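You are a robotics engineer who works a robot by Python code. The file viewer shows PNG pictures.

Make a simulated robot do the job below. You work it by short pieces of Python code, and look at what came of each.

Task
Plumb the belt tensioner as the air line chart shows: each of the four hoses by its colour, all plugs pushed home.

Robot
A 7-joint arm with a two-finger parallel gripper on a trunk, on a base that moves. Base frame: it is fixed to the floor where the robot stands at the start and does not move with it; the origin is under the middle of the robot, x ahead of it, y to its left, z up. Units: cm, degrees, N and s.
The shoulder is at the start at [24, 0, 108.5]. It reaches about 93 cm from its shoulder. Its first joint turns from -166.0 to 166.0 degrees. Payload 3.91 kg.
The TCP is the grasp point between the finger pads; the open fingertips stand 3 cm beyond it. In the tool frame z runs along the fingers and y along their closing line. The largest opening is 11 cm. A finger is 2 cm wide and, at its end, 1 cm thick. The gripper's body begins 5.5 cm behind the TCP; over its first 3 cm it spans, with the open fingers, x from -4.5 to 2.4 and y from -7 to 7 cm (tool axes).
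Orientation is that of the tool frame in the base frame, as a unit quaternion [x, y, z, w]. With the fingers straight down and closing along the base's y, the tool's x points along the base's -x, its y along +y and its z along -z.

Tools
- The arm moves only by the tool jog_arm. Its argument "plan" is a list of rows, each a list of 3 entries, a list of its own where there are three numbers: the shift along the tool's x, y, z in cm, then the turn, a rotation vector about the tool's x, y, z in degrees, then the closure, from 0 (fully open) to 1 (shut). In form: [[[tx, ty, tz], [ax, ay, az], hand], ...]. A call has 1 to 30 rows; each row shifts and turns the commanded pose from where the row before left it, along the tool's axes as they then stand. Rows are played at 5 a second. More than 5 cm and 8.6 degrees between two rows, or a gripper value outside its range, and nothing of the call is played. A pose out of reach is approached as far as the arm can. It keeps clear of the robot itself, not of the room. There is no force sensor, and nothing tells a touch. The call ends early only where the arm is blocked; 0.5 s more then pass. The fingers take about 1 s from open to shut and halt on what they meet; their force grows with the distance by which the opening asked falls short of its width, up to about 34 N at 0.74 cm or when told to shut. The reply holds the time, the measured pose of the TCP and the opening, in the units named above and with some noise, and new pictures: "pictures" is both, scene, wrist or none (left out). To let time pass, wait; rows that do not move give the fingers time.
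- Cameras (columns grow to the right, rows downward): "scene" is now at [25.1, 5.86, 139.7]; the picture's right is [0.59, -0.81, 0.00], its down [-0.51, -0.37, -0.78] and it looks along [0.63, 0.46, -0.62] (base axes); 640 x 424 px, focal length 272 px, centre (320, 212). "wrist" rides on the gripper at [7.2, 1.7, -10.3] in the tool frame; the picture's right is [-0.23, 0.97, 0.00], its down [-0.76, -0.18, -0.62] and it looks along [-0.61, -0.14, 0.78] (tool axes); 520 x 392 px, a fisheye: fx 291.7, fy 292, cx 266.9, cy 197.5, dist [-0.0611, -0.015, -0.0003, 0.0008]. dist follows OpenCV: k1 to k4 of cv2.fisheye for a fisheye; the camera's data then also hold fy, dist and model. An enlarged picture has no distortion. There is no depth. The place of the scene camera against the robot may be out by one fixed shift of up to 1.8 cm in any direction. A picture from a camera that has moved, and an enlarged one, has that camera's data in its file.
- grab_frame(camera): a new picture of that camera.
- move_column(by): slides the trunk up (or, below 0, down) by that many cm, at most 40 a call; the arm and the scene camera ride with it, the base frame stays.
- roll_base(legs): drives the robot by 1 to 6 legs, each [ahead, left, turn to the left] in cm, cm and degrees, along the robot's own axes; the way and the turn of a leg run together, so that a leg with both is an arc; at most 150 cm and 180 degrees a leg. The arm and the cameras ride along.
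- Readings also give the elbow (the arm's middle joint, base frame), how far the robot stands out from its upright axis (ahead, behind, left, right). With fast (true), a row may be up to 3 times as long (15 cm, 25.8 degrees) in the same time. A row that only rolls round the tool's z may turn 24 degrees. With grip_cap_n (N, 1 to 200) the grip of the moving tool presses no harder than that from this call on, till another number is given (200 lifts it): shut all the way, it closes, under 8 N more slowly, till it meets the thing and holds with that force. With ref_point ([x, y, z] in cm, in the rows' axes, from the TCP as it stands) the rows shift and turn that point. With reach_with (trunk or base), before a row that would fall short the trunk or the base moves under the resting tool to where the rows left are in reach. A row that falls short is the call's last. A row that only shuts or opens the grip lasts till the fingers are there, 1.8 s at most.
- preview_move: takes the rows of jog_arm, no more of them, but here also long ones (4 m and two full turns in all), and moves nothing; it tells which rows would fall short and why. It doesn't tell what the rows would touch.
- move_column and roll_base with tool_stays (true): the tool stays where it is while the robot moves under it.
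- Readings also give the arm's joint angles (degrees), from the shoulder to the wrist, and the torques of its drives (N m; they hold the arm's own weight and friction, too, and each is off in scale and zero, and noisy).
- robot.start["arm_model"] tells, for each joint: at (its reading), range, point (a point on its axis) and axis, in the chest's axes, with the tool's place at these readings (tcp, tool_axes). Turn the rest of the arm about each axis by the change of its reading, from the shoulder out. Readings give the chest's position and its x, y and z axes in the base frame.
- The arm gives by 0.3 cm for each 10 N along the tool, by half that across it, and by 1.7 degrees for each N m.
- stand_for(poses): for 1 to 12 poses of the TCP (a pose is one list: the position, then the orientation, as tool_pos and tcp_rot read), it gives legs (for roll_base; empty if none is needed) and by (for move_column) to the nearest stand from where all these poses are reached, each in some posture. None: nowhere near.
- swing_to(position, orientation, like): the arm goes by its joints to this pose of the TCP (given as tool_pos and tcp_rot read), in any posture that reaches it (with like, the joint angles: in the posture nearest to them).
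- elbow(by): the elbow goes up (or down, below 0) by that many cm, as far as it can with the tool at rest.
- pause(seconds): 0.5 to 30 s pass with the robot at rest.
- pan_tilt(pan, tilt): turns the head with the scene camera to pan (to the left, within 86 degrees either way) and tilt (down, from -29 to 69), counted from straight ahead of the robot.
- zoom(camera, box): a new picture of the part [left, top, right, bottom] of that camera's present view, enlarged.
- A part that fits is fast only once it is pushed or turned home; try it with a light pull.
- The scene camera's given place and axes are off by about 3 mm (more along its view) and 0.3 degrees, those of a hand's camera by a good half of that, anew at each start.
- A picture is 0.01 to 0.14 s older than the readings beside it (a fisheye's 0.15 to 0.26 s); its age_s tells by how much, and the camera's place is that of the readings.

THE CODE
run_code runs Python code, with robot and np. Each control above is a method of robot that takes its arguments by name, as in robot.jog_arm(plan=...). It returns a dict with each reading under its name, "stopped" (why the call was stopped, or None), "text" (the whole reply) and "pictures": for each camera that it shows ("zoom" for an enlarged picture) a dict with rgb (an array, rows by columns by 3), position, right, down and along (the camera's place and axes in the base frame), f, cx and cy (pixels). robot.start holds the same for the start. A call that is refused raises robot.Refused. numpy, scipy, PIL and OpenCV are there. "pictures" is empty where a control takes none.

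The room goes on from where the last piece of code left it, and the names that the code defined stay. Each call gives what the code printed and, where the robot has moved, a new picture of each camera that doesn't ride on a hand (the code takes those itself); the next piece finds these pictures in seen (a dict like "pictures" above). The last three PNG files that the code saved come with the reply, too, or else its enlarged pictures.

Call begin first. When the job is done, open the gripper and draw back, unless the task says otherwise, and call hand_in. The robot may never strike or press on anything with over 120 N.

Request:
begin()

```text
The code runs in /workdir/runs/start0.
time: 0.0
tool_pos: [32.23, 45.14, 113.74]
tcp_rot: [0.0, 1.0, 0.0, 0.0]
opening: 11.03
joint angles: [-22.2, 122.6, -77.8, 97.7, -55.9, 96.0, -54.8]
joint torques: [0.73, 15.19, 8.62, -1.89, 0.03, 0.02, 0.02]
elbow: [50.3, 14.74, 128.75]
trunk travel left (down, up): [-60.0, 8.2]
robot x, y, heading: [-0.57, 0.11, -0.2]
stands out: [58.3, 34.0, 52.2, 34.0]
chest position: [14.01, 0.02, 108.47]
chest axes: [[1.0, 0.0, 0.0], [0.0, 1.0, 0.0], [0.0, 0.0, 1.0]]
head pan, tilt: [35.9, 38.7]
at 0 s; pictures: scene
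```

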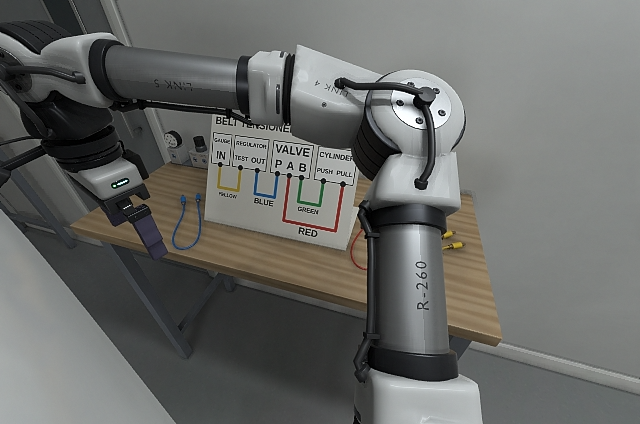

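```python
import json
print({k:v for k,v in robot.start.items() if k not in('pictures',)})
r=robot.zoom(camera='scene',box=[190,100,390,260])
r=robot.grab_frame(camera='wrist')
from PIL import Image
Image.fromarray(r['pictures']['wrist']['rgb']).save('w.png')
r=robot.zoom(camera='scene',box=[190,100,390,260])
print(r['pictures'].keys())
Image.fromarray(r['pictures']['zoom']['rgb']).save('z.png')
print({k:v for k,v in r['pictures']['zoom'].items() if k!='rgb'})
```

```text
{'stopped': None, 'text': 'time: 0.0\ntool_pos: [32.23, 45.14, 113.74]\ntcp_rot: [0.0, 1.0, 0.0, 0.0]\nopening: 11.03\njoint angles: [-22.2, 122.6, -77.8, 97.7, -55.9, 96.0, -54.8]\njoint torques: [0.73, 15.19, 8.62, -1.89, 0.03, 0.02, 0.02]\nelbow: [50.3, 14.74, 128.75]\ntrunk travel left (down, up): [-60.0, 8.2]\nrobot x, y, heading: [-0.57, 0.11, -0.2]\nstands out: [58.3, 34.0, 52.2, 34.0]\nchest position: [14.01, 0.02, 108.47]\nchest axes: [[1.0, 0.0, 0.0], [0.0, 1.0, 0.0], [0.0, 0.0, 1.0]]\nhead pan, tilt: [35.9, 38.7]', 'time': 0.0, 'tool_pos': [32.23, 45.14, 113.74], 'tcp_rot': [0.0, 1.0, 0.0, 0.0], 'opening': 11.03, 'joint angles': [-22.2, 122.6, -77.8, 97.7, -55.9, 96.0, -54.8], 'joint torques': [0.73, 15.19, 8.62, -1.89, 0.03, 0.02, 0.02], 'elbow': [50.3, 14.74, 128.75], 'trunk travel left (down, up)': [-60.0, 8.2], 'robot x, y, heading': [-0.57, 0.11, -0.2], 'stands out': [58.3, 34.0, 52.2, 34.0], 'chest position': [14.01, 0.02, 108.47], 'chest axes': [[1.0, 0.0, 0.0], [0.0, 1.0, 0.0], [0.0, 0.0, 1.0]], 'head pan, tilt': [35.9, 38.7], 'arm_model': {'at': [-22.16, 122.61, -77.83, 97.69, -55.89, 95.95, -54.75], 'range': [[-164.0, 164.0], [-66.0, 124.0], [-147.0, 147.0], [2.0, 147.0], [-164.0, 164.0], [-115.0, 115.0], [-172.0, 172.0]], 'point': [[10.0, 0.0, 10.0], [10.0, 0.0, 0.0], [18.43, 3.43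, 5.82], [36.41, 14.48, 20.03], [32.3, 25.36, 23.19], [18.25, 45.24, 25.74], [18.25, 45.24, 18.74]], 'axis': [[0.0, 0.0, -1.0], [0.3772, -0.9261, 0.0], [0.7801, 0.3178, 0.539], [-0.4084, -0.394, 0.8234], [-0.5741, 0.8122, 0.1039], [-0.8166, -0.5772, -0.0001], [0.0, 0.0002, -1.0]], 'slides': [False, False, False, False, False, False, False], 'tcp': [18.25, 45.24, 5.24], 'tool_axes': [[-1.0, 0.0, 0.0], [0.0, 1.0, 0.0002], [0.0, 0.0002, -1.0]]}}
dict_keys(['zoom'])
{'position': array([ 25.1 ,   5.86, 139.7 ]), 'right': array([ 0.5865, -0.81  ,  0.    ]), 'down': array([-0.5062, -0.3665, -0.7806]), 'along': array([ 0.6323,  0.4578, -0.625 ]), 'f': 719.3, 'cx': 399.5, 'cy': 296.8, 'age_s': 0.045}
at 0 s; pictures: w.png, z.png
```

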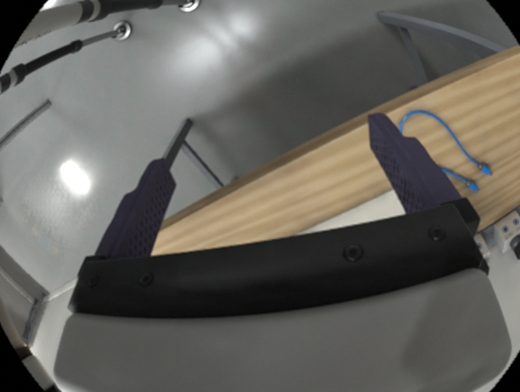

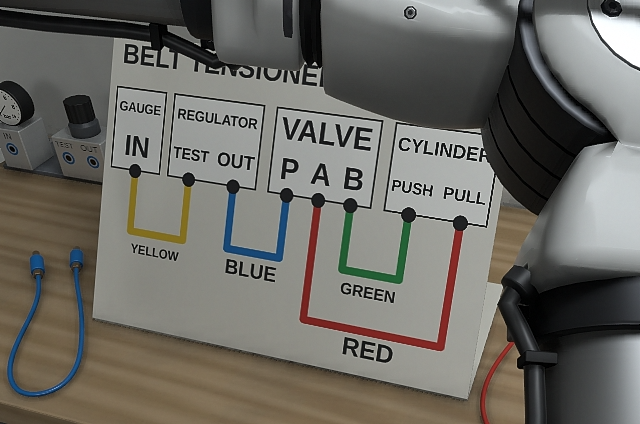

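```python
import cv2
from scipy.spatial.transform import Rotation as Rot
def sv(p,name,scale=1):
    im=Image.fromarray(p['rgb'] if isinstance(p,dict) else p)
    if scale!=1: im=im.resize((int(im.width*scale),int(im.height*scale)),Image.LANCZOS)
    im.save(name)
ims=[]
for pan,tilt in [(80,35),(0,35),(-60,35)]:
    r=robot.pan_tilt(pan=pan,tilt=tilt)
    sv(r['pictures']['scene'],f'p{pan}.png')
r=robot.pan_tilt(pan=45,tilt=30)
```

```text
at 7 s; pictures: scene, p80.png, p0.png, p-60.png
```

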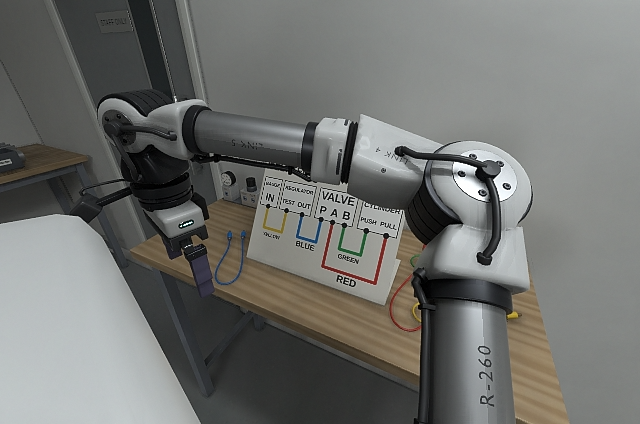

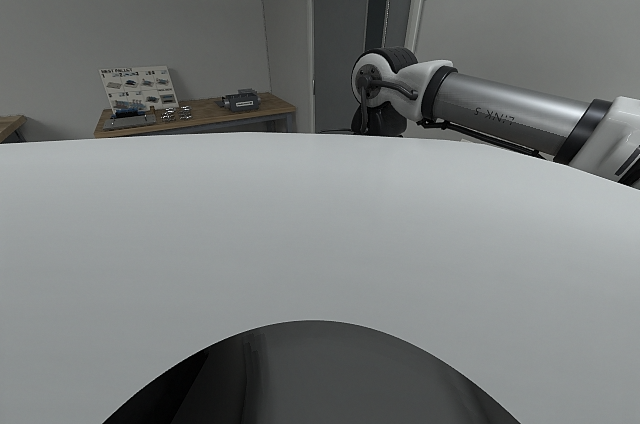

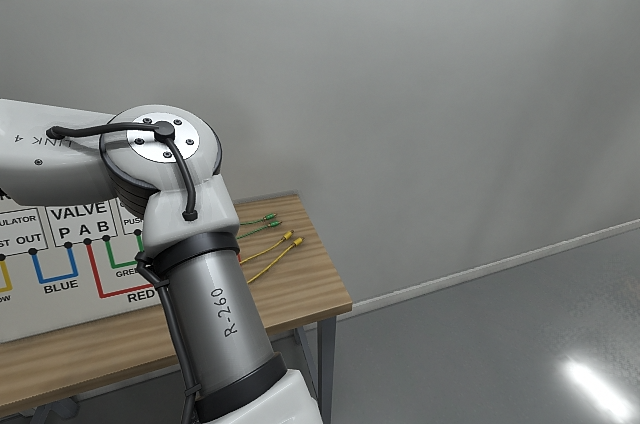

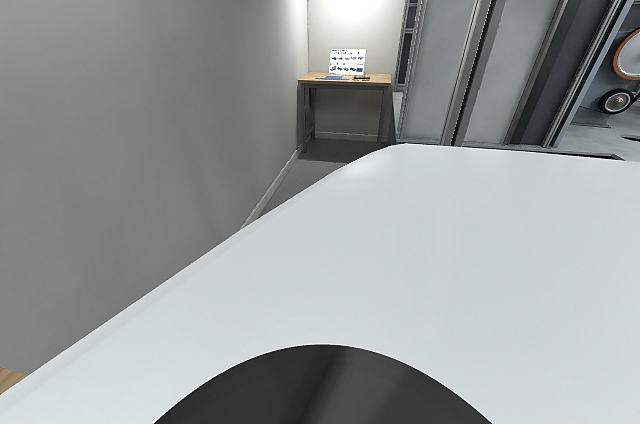

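```python
def ray(p,u,v):
    x=(u-p['cx'])/p['f']; y=(v-p['cy'])/p.get('fy',p['f'])
    if p.get('dist') is not None:
        K=np.array([[p['f'],0,p['cx']],[0,p.get('fy',p['f']),p['cy']],[0,0,1.]])
        D=np.array(p['dist'],float)
        x,y=cv2.fisheye.undistortPoints(np.array([[[u,v]]],float),K,D)[0,0]
    d=np.array(p['right'])*x+np.array(p['down'])*y+np.array(p['along'])
    return np.array(p['position'],float),d/np.linalg.norm(d)
def onz(p,u,v,z):
    o,d=ray(p,u,v); return o+d*(z-o[2])/d[2]
def proj(p,X):
    X=np.array(X,float)-p['position']
    c=np.array([X@p['right'],X@p['down'],X@p['along']])
    if p.get('dist') is not None:
        rr=np.hypot(c[0],c[1]); th=np.arctan2(rr,c[2]); k=p['dist']
        td=th*(1+k[0]*th**2+k[1]*th**4+k[2]*th**6+k[3]*th**8)
        return np.array([p['cx']+p['f']*td*c[0]/rr,p['cy']+p.get('fy',p['f'])*td*c[1]/rr])
    return np.array([p['cx']+p['f']*c[0]/c[2],p['cy']+p['f']*c[1]/c[2]])
def tri(obs):
    A=np.zeros((3,3));b=np.zeros(3);L=[]
    for p,u,v in obs:
        o,d=ray(p,u,v);M=np.eye(3)-np.outer(d,d);A+=M;b+=M@o;L.append((o,M))
    X=np.linalg.solve(A,b)
    return X,[float(np.linalg.norm(M@(X-o))) for o,M in L]
np.set_printoptions(precision=2,suppress=True)
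p0=robot.start['pictures']['scene']
print({k:v for k,v in p0.items() if k!='rgb'})
print('foot',onz(p0,187,357,0))
for z in (70,75,80,85,90):
    print(z,[onz(p0,u,v,z) for u,v in [(70,226),(501,338),(470,198),(112,243),(207,221),(346,250)]])
w=robot.grab_frame(camera='wrist')['pictures']['wrist']
print({k:v for k,v in w.items() if k!='rgb'})
print(tri([(p0,183,200),(w,486,170)]),tri([(p0,198,198),(w,473,187)]))
```

```text
{'position': array([ 25.1 ,   5.86, 139.7 ]), 'right': array([ 0.59, -0.81,  0.  ]), 'down': array([-0.51, -0.37, -0.78]), 'along': array([ 0.63,  0.46, -0.62]), 'f': 271.5, 'cx': 320.0, 'cy': 212.0, 'age_s': 0.045}
foot [35.11 94.2   0.  ]
70 [array([ 32.03, 129.99,  70.  ]), array([ 80.76, -11.95,  70.  ]), array([142.2 ,   9.34,  70.  ]), array([ 37.32, 107.02,  70.  ]), array([64.87, 89.68, 70.  ]), array([83.73, 37.08, 70.  ])]
75 [array([ 31.53, 121.09,  75.  ]), array([ 76.77, -10.67,  75.  ]), array([133.8 ,   9.09,  75.  ]), array([36.44, 99.77, 75.  ]), array([62.02, 83.67, 75.  ]), array([79.52, 34.84, 75.  ])]
80 [array([ 31.04, 112.18,  80.  ]), array([72.77, -9.4 , 80.  ]), array([125.4 ,   8.84,  80.  ]), array([35.56, 92.51, 80.  ]), array([59.17, 77.66, 80.  ]), array([75.32, 32.6 , 80.  ])]
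85 [array([ 30.54, 103.28,  85.  ]), array([68.78, -8.12, 85.  ]), array([117.  ,   8.59,  85.  ]), array([34.69, 85.25, 85.  ]), array([56.31, 71.65, 85.  ]), array([71.11, 30.36, 85.  ])]
90 [array([30.04, 94.37, 90.  ]), array([64.79, -6.84, 90.  ]), array([108.6 ,   8.34,  90.  ]), array([33.81, 78.  , 90.  ]), array([53.46, 65.63, 90.  ]), array([66.9 , 28.12, 90.  ])]
{'position': array([ 24.9 ,  46.89, 124.05]), 'right': array([0.23, 0.97, 0.  ]), 'down': array([ 0.76, -0.18,  0.62]), 'along': array([ 0.61, -0.14, -0.78]), 'f': 291.7, 'cx': 266.9, 'cy': 197.5, 'fy': 292.0, 'dist': array([-0.06, -0.01, -0.  ,  0.  ]), 'model': 'fisheye', 'age_s': 0.201}
(array([56.69, 83.77, 87.43]), [0.16091841875609772, 0.16091841875609206]) (array([60.22, 80.73, 87.5 ]), [0.12066327247473076, 0.12066327247473607])
at 7 s; pictures: none, as the robot has not moved
```

```python
S={}
def upd(r):
    S.update({k:v for k,v in r.items() if k not in('pictures','text')}); return r
def pose():
    return np.array(S['tool_pos'],float),Rot.from_quat(S['tcp_rot'])
G=[0.0]
def rows_to(p0,R0,p1,R1,g,step=4.5,astep=8.0):
    d=np.array(p1,float)-p0; rv=(R0.inv()*R1).as_rotvec()
    n=int(max(1,np.ceil(np.linalg.norm(d)/step),np.ceil(np.degrees(np.linalg.norm(rv))/astep)))
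    rows=[];R=R0
    for i in range(n):
        rows.append([list(map(float,R.inv().apply(d/n))),list(map(float,np.degrees(rv/n))),float(g)])
        R=R*Rot.from_rotvec(rv/n)
    return rows
def show():
    print('pos',S['tool_pos'],'q',S['tcp_rot'],'open',S['opening'],'J',S['joint angles'],'elbow',S['elbow'],'stopped',S.get('stopped'))
def go(p1,R1=None,g=None,step=4.5,astep=8.0,quiet=False,**kw):
    p,R=pose()
    if R1 is None:R1=R
    if g is not None:G[0]=g
    rows=rows_to(p,R,p1,R1,G[0],step,astep)
    while rows:
        r=upd(robot.jog_arm(plan=rows[:30],**kw));rows=rows[30:]
        if r['stopped']: print('STOPPED',r['stopped']);break
    if not quiet: show()
    return r
def prev(p1,R1):
    p,R=pose()
    return robot.preview_move(plan=rows_to(p,R,p1,R1,G[0],15,25))['text']
def RR(z,y):
    z=np.array(z,float);z/=np.linalg.norm(z);y=np.array(y,float);y-=z*(y@z);y/=np.linalg.norm(y)
    return Rot.from_matrix(np.c_[np.cross(y,z),y,z])
def wrist(name='w.png',scale=1.5):
    p=robot.grab_frame(camera='wrist')['pictures']['wrist'];sv(p,name,scale);return p
upd(robot.move_column(by=8));show()
h=np.radians(19);TX=np.array([np.cos(h),np.sin(h),0]);TY=np.array([-np.sin(h),np.cos(h),0]);Z=np.array([0,0,1.])
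R1=RR(TX*0.7-Z*0.7,TY)
print(prev([50,60,140],R1))
R2=RR(-Z,-TY)
print(prev([50,60,135],R2))
```

```text
pos [32.23, 45.27, 121.54] q [0.0, 1.0, 0.0, 0.0] open 11.03 J [-22.1, 122.7, -78.0, 97.7, -55.8, 95.8, -54.8] elbow [50.58, 14.33, 136.38] stopped None
every row is in reach
would fall short: row 6, 7 (row 6: joint 2, 6 at its end (1 is at the shoulder); short by 1.4 cm and 7.0 degrees; no clear posture reaches the last pose from here; it does with the base 21.2 cm ahead and 21.2 to the left; it does with the tool turned by [27.0, -13.0, 0.0] degrees about the base axes; with reach_with the robot looks for a place from which the rows are in reach)
at 9 s; pictures: scene
```

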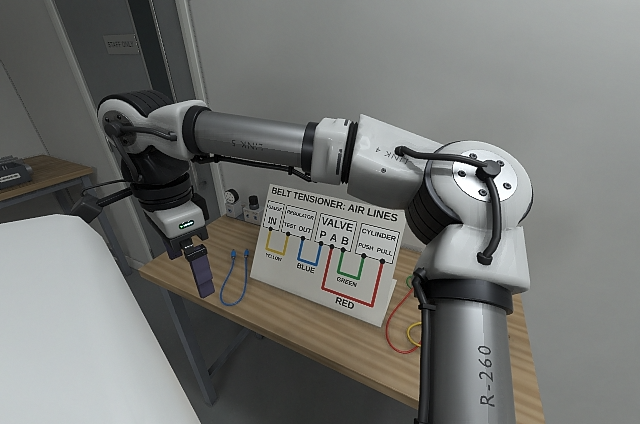

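```python
def fwd(pitch,yaw=19,flip=False):
    a=np.radians(yaw);X=np.array([np.cos(a),np.sin(a),0]);Y=np.array([-np.sin(a),np.cos(a),0]);t=np.radians(pitch)
    return RR(X*np.cos(t)-Z*np.sin(t),Y if flip else -Y)
R1=fwd(15)
print(prev([62,65,138],R1))
print(robot.stand_for(poses=[[62,65,138]+list(R1.as_quat())])['text'])
print(prev([62,65,138],fwd(45,flip=True)))
```

```text
every row is in reach
legs: [[0.0, 15.0, 0.0]]
by: 0.0
would fall short: row 3 (row 3: the arm is stretched; short by 3.8 cm and 5.0 degrees; no clear posture reaches the last pose from here; it does with the base 7.1 cm ahead and 7.1 to the left; it does with the tool turned by [21.0, -15.0, 15.0] degrees about the base axes; with reach_with the robot looks for a place from which the rows are in reach)
at 9 s; pictures: scene
```

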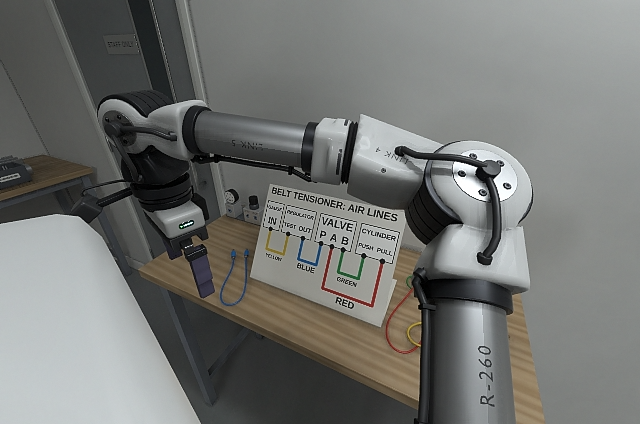

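```python
go([36,48,134])
go([52,52,140],fwd(15))
r=upd(robot.roll_base(legs=[[0,0,19],[0,35,0]]));show();print(r['robot x, y, heading'],r['stands out'])
r=robot.pan_tilt(pan=0,tilt=35)
w=wrist()
```

```text
pos [35.69, 47.85, 133.93] q [0.0, 1.0, 0.003, 0.0] open 11.03 J [-31.2, 123.9, -70.8, 72.7, -60.2, 114.9, -63.5] elbow [47.14, 17.98, 137.54] stopped None
pos [52.2, 52.21, 140.14] q [0.783, 0.133, 0.6, -0.098] open 11.03 J [-24.8, 117.4, -70.9, 92.2, -139.8, 109.9, 78.0] elbow [51.06, 16.21, 134.03] stopped None
pos [21.12, 100.01, 140.28] q [0.751, 0.26, 0.575, -0.196] open 11.03 J [-24.9, 117.5, -71.0, 92.1, -139.9, 110.0, 78.0] elbow [31.49, 65.61, 134.29] stopped None
[-11.42, 33.6, 18.8] [58.6, 34.0, 59.4, 34.0]
at 21 s; pictures: scene, w.png
```

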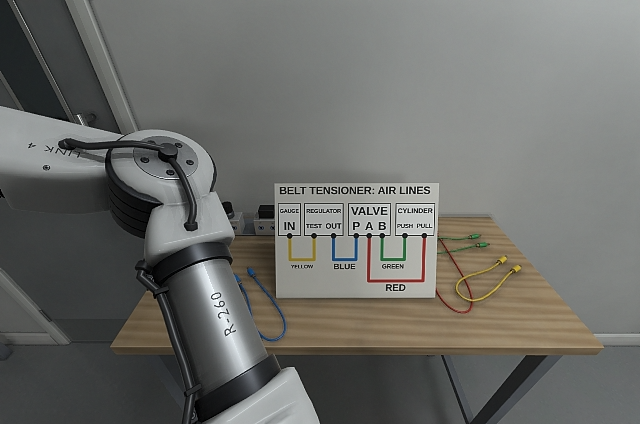

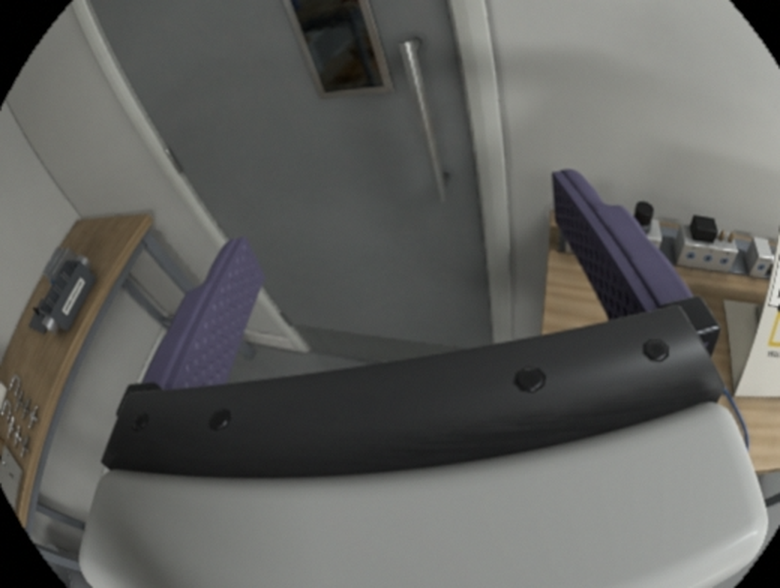

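```python
ps=seen['scene']
def T(p): p=np.array(p,float);return np.array([p@TX,p@TY,p[2]])
def B(a,b=None,z=None):
    if b is None:a,b,z=a
    return a*TX+b*TY+z*Z
for n,(u,v) in dict(fl=(110,347),fr=(603,346),br=(490,218),chl=(276,297),chr=(436,297),blue1=(251,272),blueend=(275,339),yel1=(502,261),yel2=(516,270),g1=(474,236),g2=(481,244),redend=(461,311)).items():
    print(n,T(onz(ps,u,v,86.5)))
print(T(S['tool_pos']),T(ps['position']))
R1=fwd(45)
print(prev(B(65,65,125),R1))
```

```text
fl [61.23 84.4  86.5 ]
fr [ 61.2 -30.4  86.5]
br [111.63 -30.03  86.5 ]
chl [75.15 47.64 86.5 ]
chr [75.04  3.69 86.5 ]
blue1 [84.27 56.38 86.5 ]
blueend [63.09 46.31 86.5 ]
yel1 [ 88.69 -21.99  86.5 ]
yel2 [ 84.88 -24.16  86.5 ]
g1 [100.92 -18.86  86.5 ]
g2 [ 96.71 -19.27  86.5 ]
redend [70.62 -1.29 86.5 ]
[ 52.53  87.69 140.28] [ 27.43  35.66 148.4 ]
every row is in reach
at 21 s; pictures: scene
```

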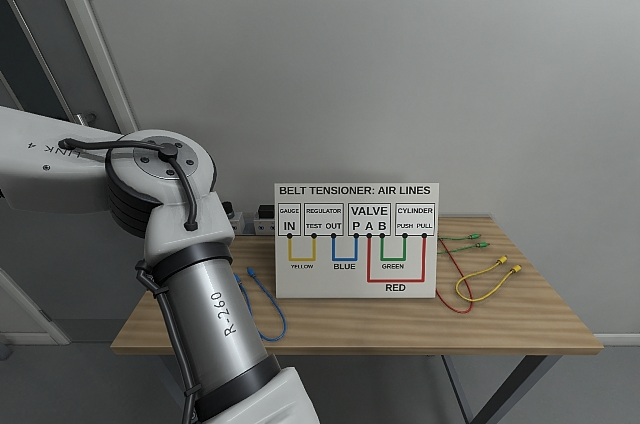

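```python
go(B(68,63,128),fwd(35))
w1=wrist('w1.png')
go(B(80,60,122),fwd(35))
w2=wrist('w2.png')
```

```text
pos [43.6, 81.58, 128.01] q [0.874, 0.148, 0.456, -0.078] open 11.03 J [17.3, 108.9, -64.3, 114.8, -118.7, 110.0, 87.1] elbow [44.75, 45.41, 129.42] stopped None
pos [56.08, 82.81, 121.71] q [0.876, 0.146, 0.455, -0.073] open 11.03 J [22.7, 102.0, -73.6, 105.8, -128.6, 94.4, 78.1] elbow [46.8, 42.42, 125.17] stopped None
at 24 s; pictures: scene, w1.png, w2.png
```

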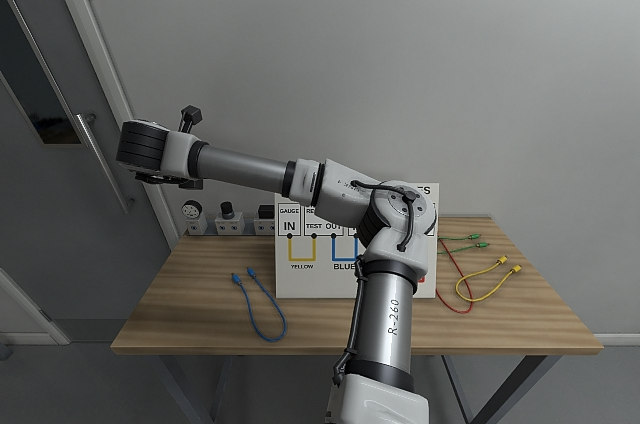

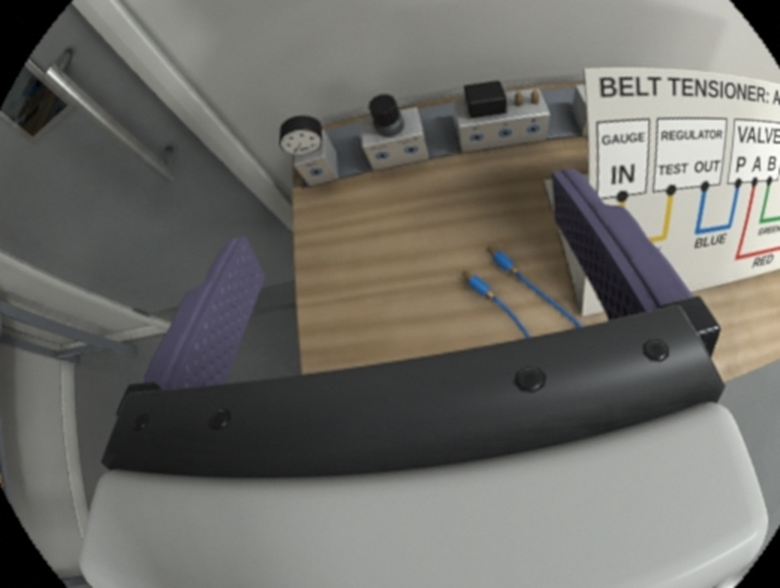

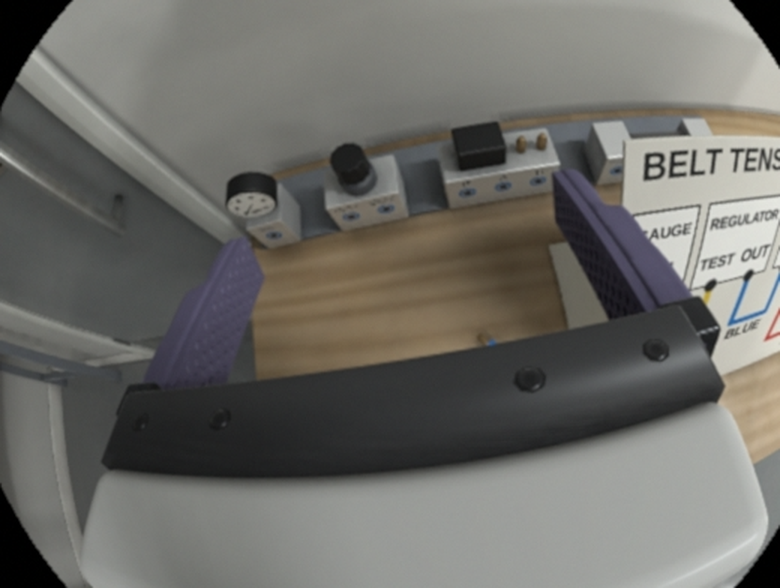

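```python
def zm(cam,box,name):
    p=robot.zoom(camera=cam,box=list(box))['pictures']['zoom'];sv(p,name);return p
za=zm('scene',[170,180,290,260],'za.png')
zb=zm('scene',[420,210,560,320],'zb.png')
zc=zm('wrist',[270,60,480,180],'zc.png')
```

```text
at 24 s; pictures: za.png, zb.png, zc.png
```

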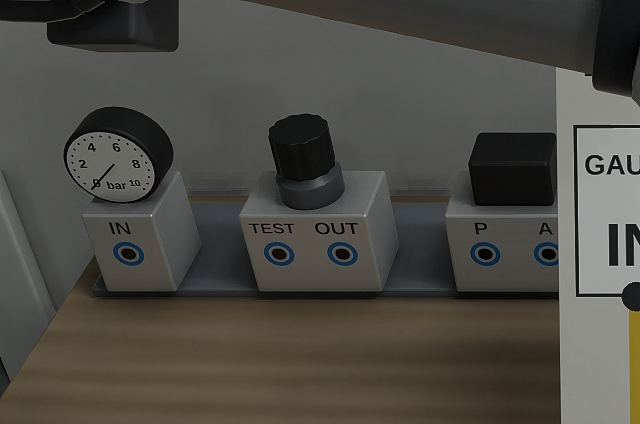

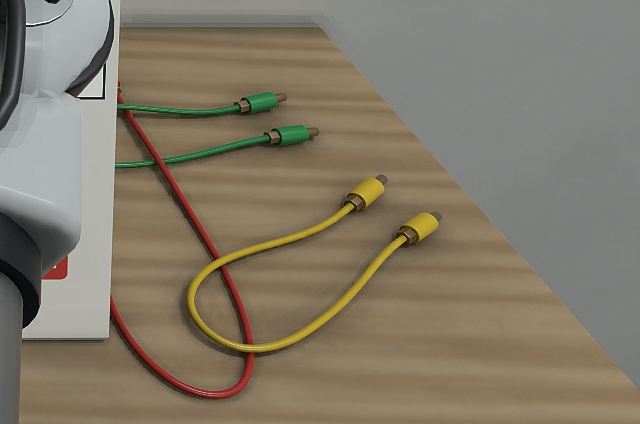

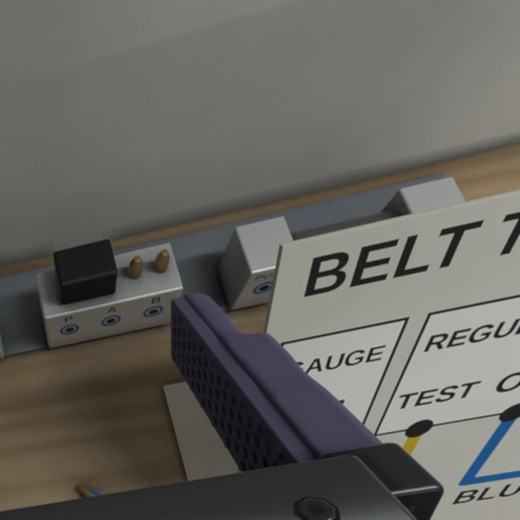

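```python
def tT(obs):
    X,e=tri(obs);return T(X),np.round(e,2)
s=1.5
print('chart TL',tT([(ps,275,183),(w2,624/s,140/s),(w1,586/s,69/s)]))
print('IN',tT([(za,128,254),(w2,274/s,235/s),(w1,316/s,172/s)]))
print('TEST',tT([(za,279,254),(w2,351/s,216/s),(w1,382/s,155/s)]))
print('OUT',tT([(za,342,254),(w2,387/s,208/s),(w1,410/s,149/s)]))
print('P',tT([(za,485,254),(w2,467/s,192/s),(w1,477/s,137/s)]))
print('A',tT([(za,548,254),(w2,504/s,186/s),(w1,506/s,132/s)]))
print('base corner',T(onz(w2,550/s,245/s,86.5)),T(onz(w1,545/s,180/s,86.5)))
go(B(72,55,140),fwd(35))
r=upd(robot.roll_base(legs=[[18,-20,0]]));show();print(r['robot x, y, heading'],r['stands out'],T(S['tool_pos']))
w3=wrist('w3.png')
```

```text
chart TL (array([ 88.09,  47.11, 114.59]), array([0.32, 0.27, 0.25]))
IN (array([98.34, 77.64, 92.27]), array([0.2 , 0.18, 0.24]))
TEST (array([98.54, 68.25, 92.1 ]), array([0.18, 0.17, 0.16]))
OUT (array([98.62, 64.29, 92.  ]), array([0.17, 0.05, 0.17]))
P (array([98.6 , 55.25, 92.  ]), array([0.15, 0.21, 0.2 ]))
A (array([98.49, 51.19, 92.15]), array([0.07, 0.14, 0.13]))
base corner [92.97 46.83 86.5 ] [93.15 46.5  86.5 ]
pos [50.25, 75.5, 140.2] q [0.875, 0.147, 0.454, -0.075] open 11.03 J [27.1, 115.5, -52.8, 101.6, -112.1, 106.6, 68.6] elbow [42.7, 40.25, 133.91] stopped None
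pos [73.65, 62.23, 140.16] q [0.875, 0.147, 0.454, -0.075] open 11.03 J [27.1, 115.5, -52.9, 101.6, -112.1, 106.6, 68.7] elbow [66.23, 26.66, 134.12] stopped None
[12.16, 20.39, 18.9] [74.9, 34.0, 34.0, 34.0] [ 89.9   34.86 140.16]
at 28 s; pictures: scene, w3.png
```

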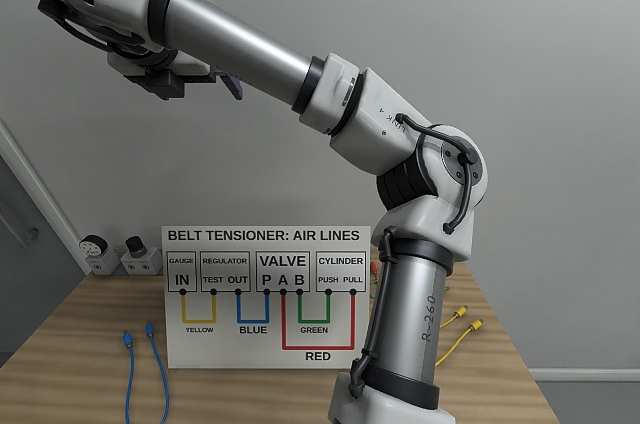

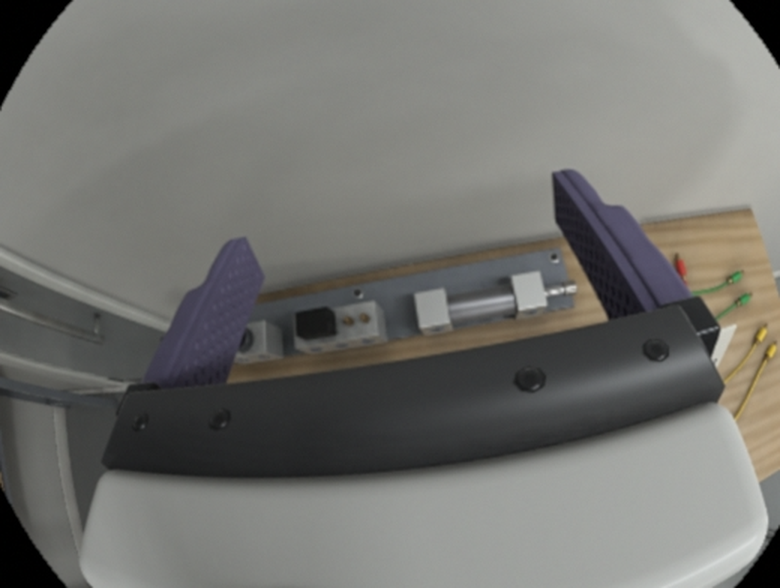

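```python
R1=fwd(60)
print(prev(B(82,-5,128),R1))
go(B(86,12,138),fwd(45))
w4=wrist('w4.png')
go(B(80,-8,125),fwd(55))
w5=wrist('w5.png')
z5=zm('wrist',[120,120,360,300],'z5.png')
```

```text
every row is in reach
pos [77.38, 39.31, 137.69] q [0.91, 0.154, 0.379, -0.065] open 11.03 J [64.3, 108.0, -40.6, 111.5, -90.4, 100.3, 51.8] elbow [59.63, 6.27, 130.34] stopped None
pos [78.19, 18.35, 125.04] q [0.941, 0.157, 0.297, -0.046] open 11.03 J [92.4, 89.8, -46.7, 118.0, -85.3, 97.0, 26.2] elbow [47.58, -5.8, 118.8] stopped None
at 31 s; pictures: scene, w4.png, w5.png, z5.png
```

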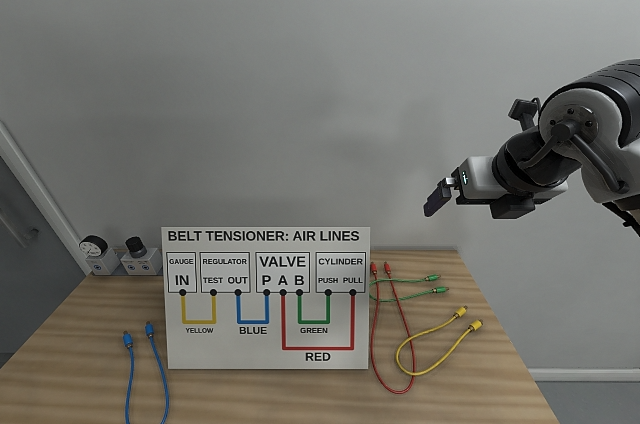

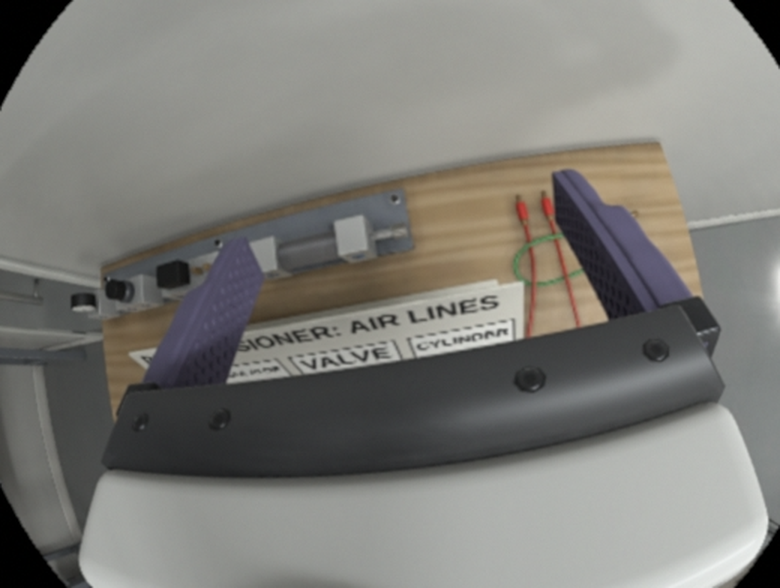

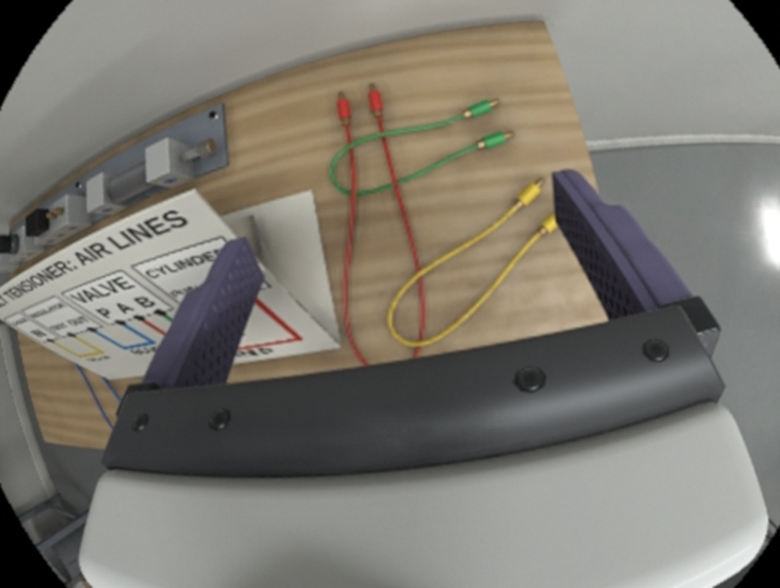

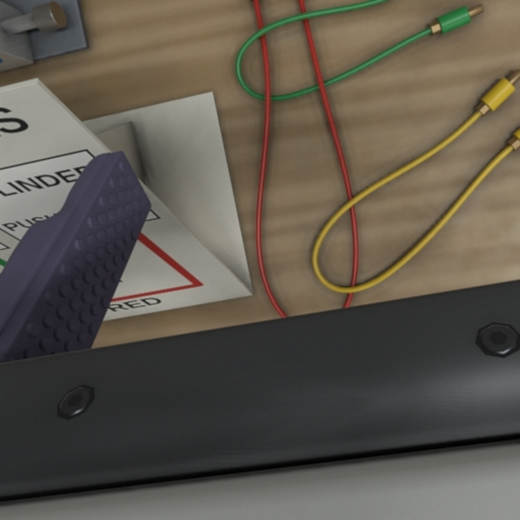

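```python
ps2=seen['scene']
z6=zm('scene',[360,250,460,316],'z6.png')
z7=zm('scene',[360,295,500,400],'z7.png')
z8=zm('wrist',[200,45,350,145],'z8.png')
```

```text
at 31 s; pictures: z6.png, z7.png, z8.png
```

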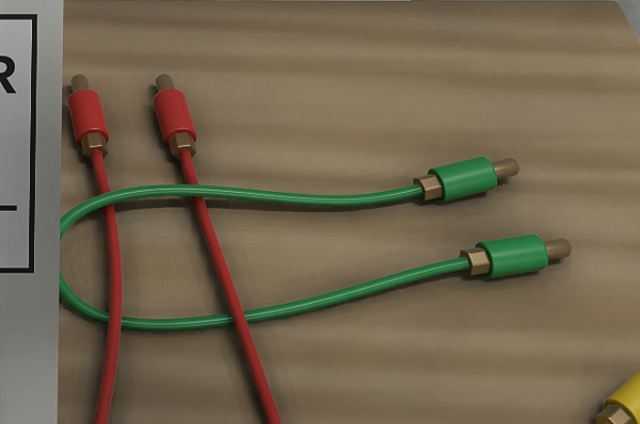

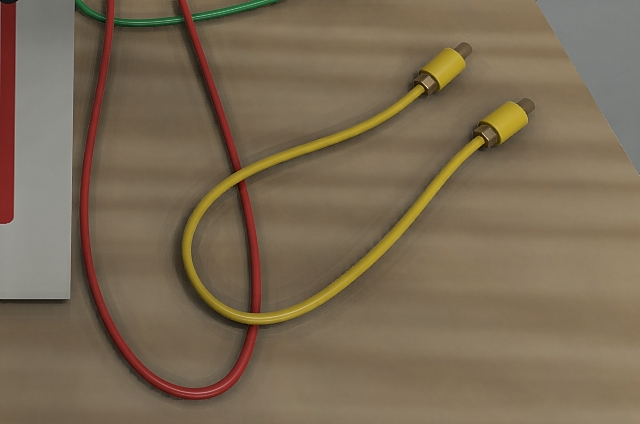

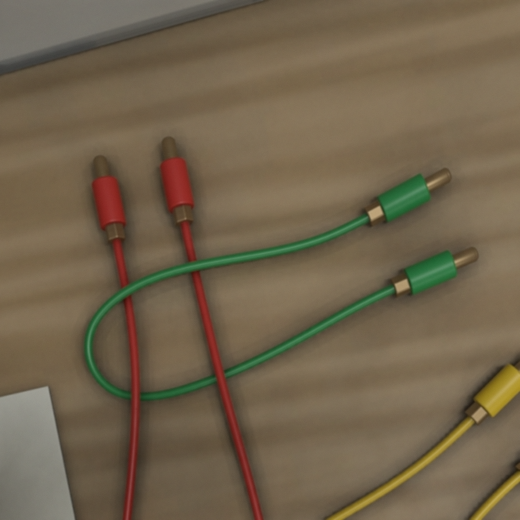

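```python
print(json.dumps(robot.start['arm_model']))
Rs=RR(-Z,TX)   # fingers down, closing along a ; x axis along +-b
print(Rs.as_matrix().T@np.c_[TX,TY,Z])
Rs=RR(-Z,-TX)
print(Rs.as_matrix().T@np.c_[TX,TY,Z])
for y in (TX,-TX):
    print(prev(B(88,-12,112),RR(-Z,y)))
```

```text
{"at": [-22.16, 122.61, -77.83, 97.69, -55.89, 95.95, -54.75], "range": [[-164.0, 164.0], [-66.0, 124.0], [-147.0, 147.0], [2.0, 147.0], [-164.0, 164.0], [-115.0, 115.0], [-172.0, 172.0]], "point": [[10.0, 0.0, 10.0], [10.0, 0.0, 0.0], [18.43, 3.43, 5.82], [36.41, 14.48, 20.03], [32.3, 25.36, 23.19], [18.25, 45.24, 25.74], [18.25, 45.24, 18.74]], "axis": [[0.0, 0.0, -1.0], [0.3772, -0.9261, 0.0], [0.7801, 0.3178, 0.539], [-0.4084, -0.394, 0.8234], [-0.5741, 0.8122, 0.1039], [-0.8166, -0.5772, -0.0001], [0.0, 0.0002, -1.0]], "slides": [false, false, false, false, false, false, false], "tcp": [18.25, 45.24, 5.24], "tool_axes": [[-1.0, 0.0, 0.0], [0.0, 1.0, 0.0002], [0.0, 0.0002, -1.0]]}
[[ 0.  1.  0.]
 [ 1. -0.  0.]
 [ 0.  0. -1.]]
[[-0. -1.  0.]
 [-1.  0.  0.]
 [ 0.  0. -1.]]
every row is in reach
every row is in reach
at 31 s; pictures: scene
```

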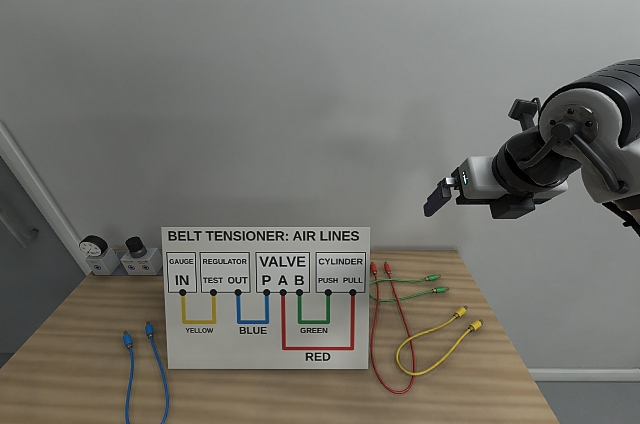

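```python
Rs=RR(TY*1.0-Z*0.35,TX-Z*0.25)
print(prev(B(88,22,134),Rs))
go(B(84,0,134),fwd(45,yaw=45))
go(B(88,22,134),Rs)
r=robot.pan_tilt(pan=-8,tilt=20)
ph=r['pictures']['scene']
p,R=pose()
c=proj(ph,p+R.apply([0,0,-10]))
zh=zm('scene',[c[0]-135,c[1]-90,c[0]+135,c[1]+90],'zh.png')
def grid(pic,name,y=0,scale=2):
    im=cv2.resize(pic['rgb'],None,fx=scale,fy=scale,interpolation=cv2.INTER_CUBIC);p,R=pose()
    for x in range(-10,16,5):
        for z in range(-25,6,5):
            u=(proj(pic,p+R.apply([x,y,z]))+.5)*scale
            cv2.circle(im,tuple(int(t) for t in u),2,(255,0,0),-1);cv2.putText(im,f'{x},{z}',(int(u[0])+3,int(u[1])-3),0,0.4,(255,255,0),1)
    sv(im,name)
grid(zh,'zh.png')
```

```text
every row is in reach
pos [79.51, 27.34, 134.26] q [0.853, 0.354, 0.353, -0.15] open 11.03 J [79.2, 93.2, -38.5, 107.3, -75.4, 92.5, 10.1] elbow [54.65, -1.91, 121.25] stopped None
pos [76.28, 49.49, 134.03] q [0.549, 0.604, 0.277, -0.507] open 11.03 J [45.6, 78.5, -37.3, 96.1, -53.9, 84.4, -14.4] elbow [67.77, 13.96, 112.36] stopped None
at 36 s; pictures: scene, zh.png
```

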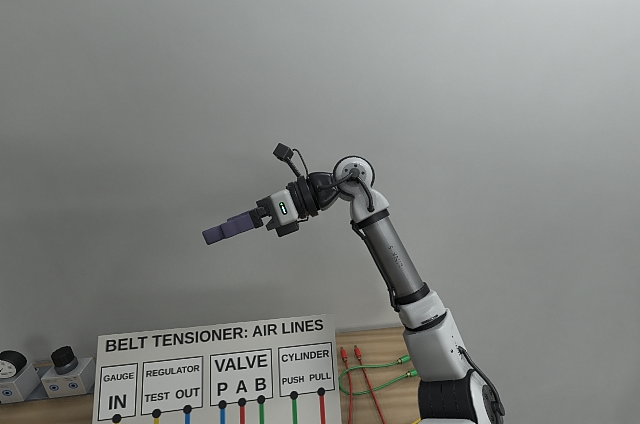

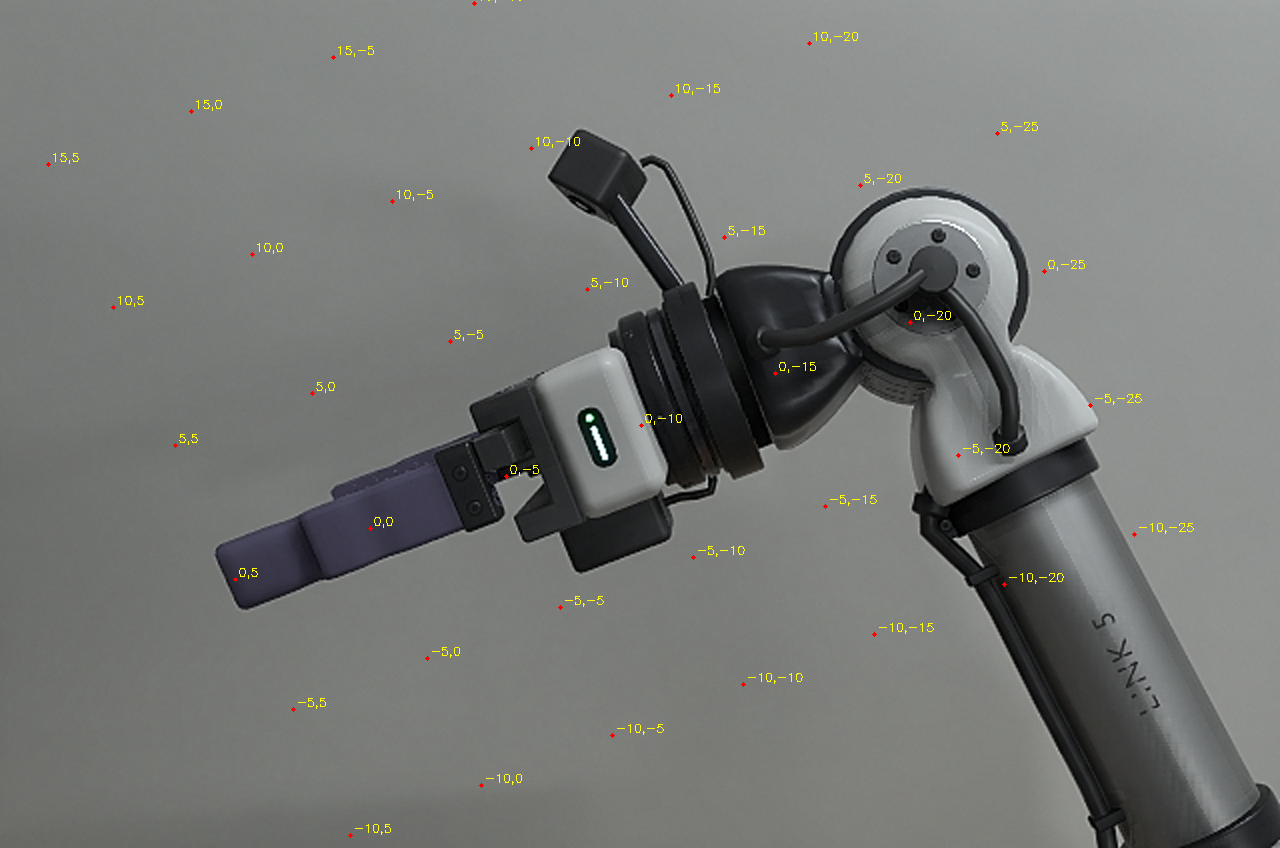

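```python
CH=dict(a0=75.1,a1=88.1,b0=3.6,b1=47.4,z0=86.5,z1=114.6)
def chart_dist(P):
    P=np.atleast_2d(P);u=np.array([CH['a1']-CH['a0'],CH['z1']-CH['z0']]);L=np.linalg.norm(u);u/=L
    q=np.c_[P[:,0]-CH['a0'],P[:,2]-CH['z0']];t=np.clip(q@u,0,L);d=q-t[:,None]*u
    db=np.maximum(0,np.maximum(CH['b0']-P[:,1],P[:,1]-CH['b1']))
    return np.sqrt((d**2).sum(1)+db**2)
def handpts(p,R):
    L=[[x,y,z] for x in(-4.5,-1,2.4) for y in(-7,-3.5,0,3.5,7) for z in(-5.5,-8,-10)]+[[x,y,z] for x in(7,10.2) for y in(0,3.6) for z in(-9.5,-13)]+[[x,y,3] for x in (-1,1) for y in (-1,1)]
    return np.array([T(p+R.apply(l)) for l in L])
def clear():
    p,R=pose();e=T(S['elbow']);wv=T(p+R.apply([0,0,-20.5]));f=T(p+R.apply([0,0,-10]))
    sh=T(np.array(S['chest position'])+10*np.array(S['chest axes'][0]))
    t=np.linspace(0,1,30)[:,None]
    return dict(upper=round(chart_dist(sh+(e-sh)*t).min()-6,1),fore=round(chart_dist(e+(wv-e)*t).min()-4.5,1),wrist=round(chart_dist(f+(wv-f)*t).min()-4.5,1),hand=round(chart_dist(handpts(p,R)).min(),1))
def show():
    print('T',T(S['tool_pos']),'open',S['opening'],'J',S['joint angles'],'elbowT',T(S['elbow']),'clear',{k:float(v) for k,v in clear().items()},'stopped',S.get('stopped'))
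def down(tilt=0,yaw=0):
    # fingers down, camera (tool +x) toward the rear of the plug; plug heads along yaw (0 = +a); tilt>0 leans the wrist backward
    a=np.radians(19+yaw);X=np.array([np.cos(a),np.sin(a),0]);Y=np.array([-np.sin(a),np.cos(a),0]);t=np.radians(tilt)
    return RR(X*np.sin(t)-Z*np.cos(t),Y)
upd(robot.elbow(by=20));show()
print(prev(B(80,30,128),down(25)))
```

```text
T [ 88.21  21.92 134.17] open 11.03 J [68.5, 113.1, -74.0, 95.9, -3.9, 63.9, -51.3] elbowT [ 57.18 -13.82 131.87] clear {'upper': 32.5, 'fore': 21.2, 'wrist': 18.4, 'hand': 16.7} stopped None
every row is in reach
at 38 s; pictures: scene
```

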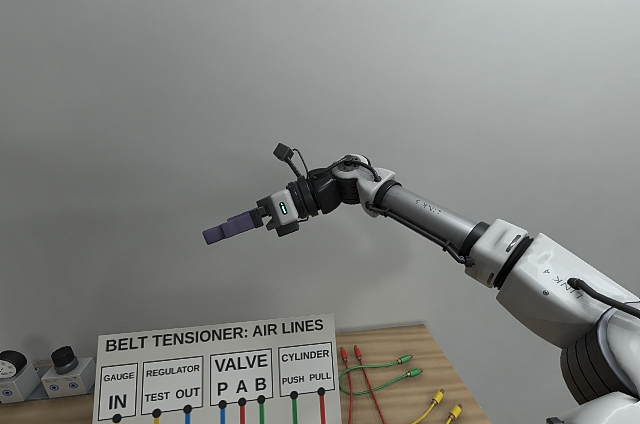

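```python
go(B(80,24,130),down(25))
def base(a=None,b=None,**kw):
    x,y,hd=S['robot x, y, heading'];c=T([x,y,0])
    d=B((a if a is not None else c[0])-c[0],(b if b is not None else c[1])-c[1],0)
    t=np.radians(hd);leg=[float(d[0]*np.cos(t)+d[1]*np.sin(t)),float(-d[0]*np.sin(t)+d[1]*np.cos(t)),0.]
    r=upd(robot.roll_base(legs=[leg],**kw));x,y,hd=S['robot x, y, heading'];print('base',T([x,y,0]),hd);show();return r
base(12,66)
r=robot.pan_tilt(pan=0,tilt=40)
w=wrist()
```

```text
T [ 79.82  24.28 129.65] open 11.03 J [55.5, 117.6, -50.9, 117.1, -71.0, 100.0, -107.4] elbowT [ 61.7   -8.5  135.69] clear {'upper': 29.6, 'fore': 29.8, 'wrist': 22.7, 'hand': 14.1} stopped None
base [11.9  65.34  0.  ] 18.9
T [ 73.78  74.29 129.83] open 11.03 J [55.5, 117.6, -50.9, 117.1, -71.0, 100.0, -107.4] elbowT [ 56.02  41.71 135.87] clear {'upper': 32.5, 'fore': 34.0, 'wrist': 36.2, 'hand': 31.4} stopped None
at 48 s; pictures: scene, w.png
```

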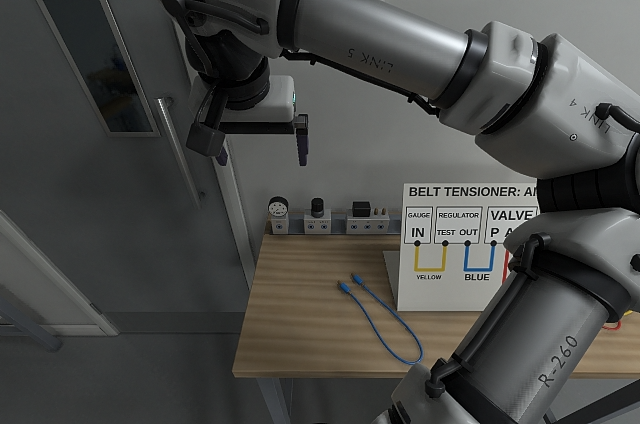

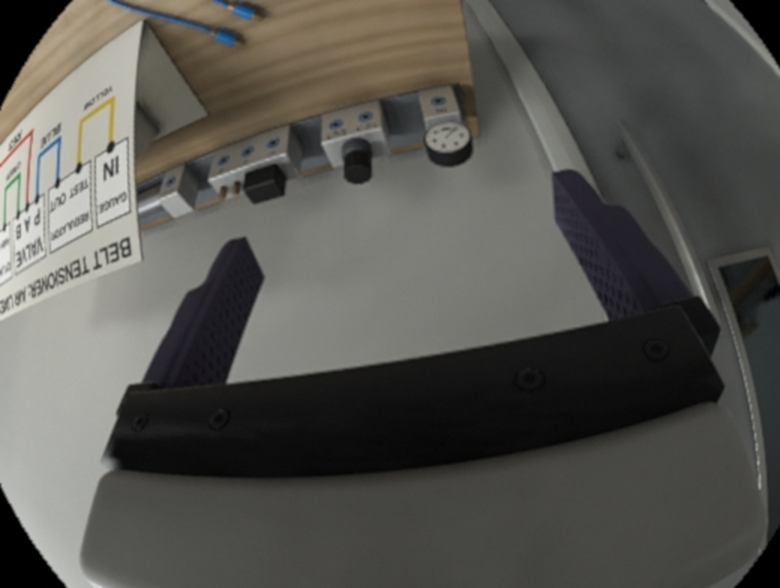

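```python
go(B(80,70,112),down(25))
go(B(86,70,98),down(25))
def zat(cam,X,half,name=None,ref=None):
    ref=ref or robot.grab_frame(camera=cam)['pictures'][cam]
    c=proj(ref,B(X));H,W=ref['rgb'].shape[:2]
    hx=half;hy=half if cam=='wrist' else half*424/640
    x0=float(np.clip(c[0]-hx,0,W-2*hx));y0=float(np.clip(c[1]-hy,0,H-2*hy))
    p=robot.zoom(camera=cam,box=[x0,y0,x0+2*hx,y0+2*hy])['pictures']['zoom']
    if name: sv(p,name)
    return p
robot.pause(seconds=0.5)
w=wrist()
q1=zat('wrist',[98.5,71,92],100,'q1.png')
print({k:v for k,v in q1.items() if k!='rgb'})
s1=zat('scene',[98.5,63,92],70,'s1.png')
```

```text
T [ 79.92  69.93 112.28] open 11.03 J [59.7, 103.5, -72.8, 127.7, -92.6, 86.2, -109.2] elbowT [ 56.55  37.3  126.5 ] clear {'upper': 27.6, 'fore': 24.1, 'wrist': 22.1, 'hand': 17.4} stopped None
T [86.02 70.08 97.81] open 11.03 J [53.8, 94.2, -93.2, 120.6, -111.3, 76.2, -110.0] elbowT [ 60.02  38.52 119.34] clear {'upper': 21.5, 'fore': 15.5, 'wrist': 18.4, 'hand': 15.7} stopped None
{'position': array([ 47.66,  92.28, 104.24]), 'right': array([-0.13,  0.99,  0.09]), 'down': array([ 0.47, -0.02,  0.89]), 'along': array([ 0.88,  0.16, -0.46]), 'f': 657.2, 'cx': 170.3, 'cy': 277.5, 'age_s': 0.211}
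at 51 s; pictures: scene, w.png, q1.png, s1.png
```

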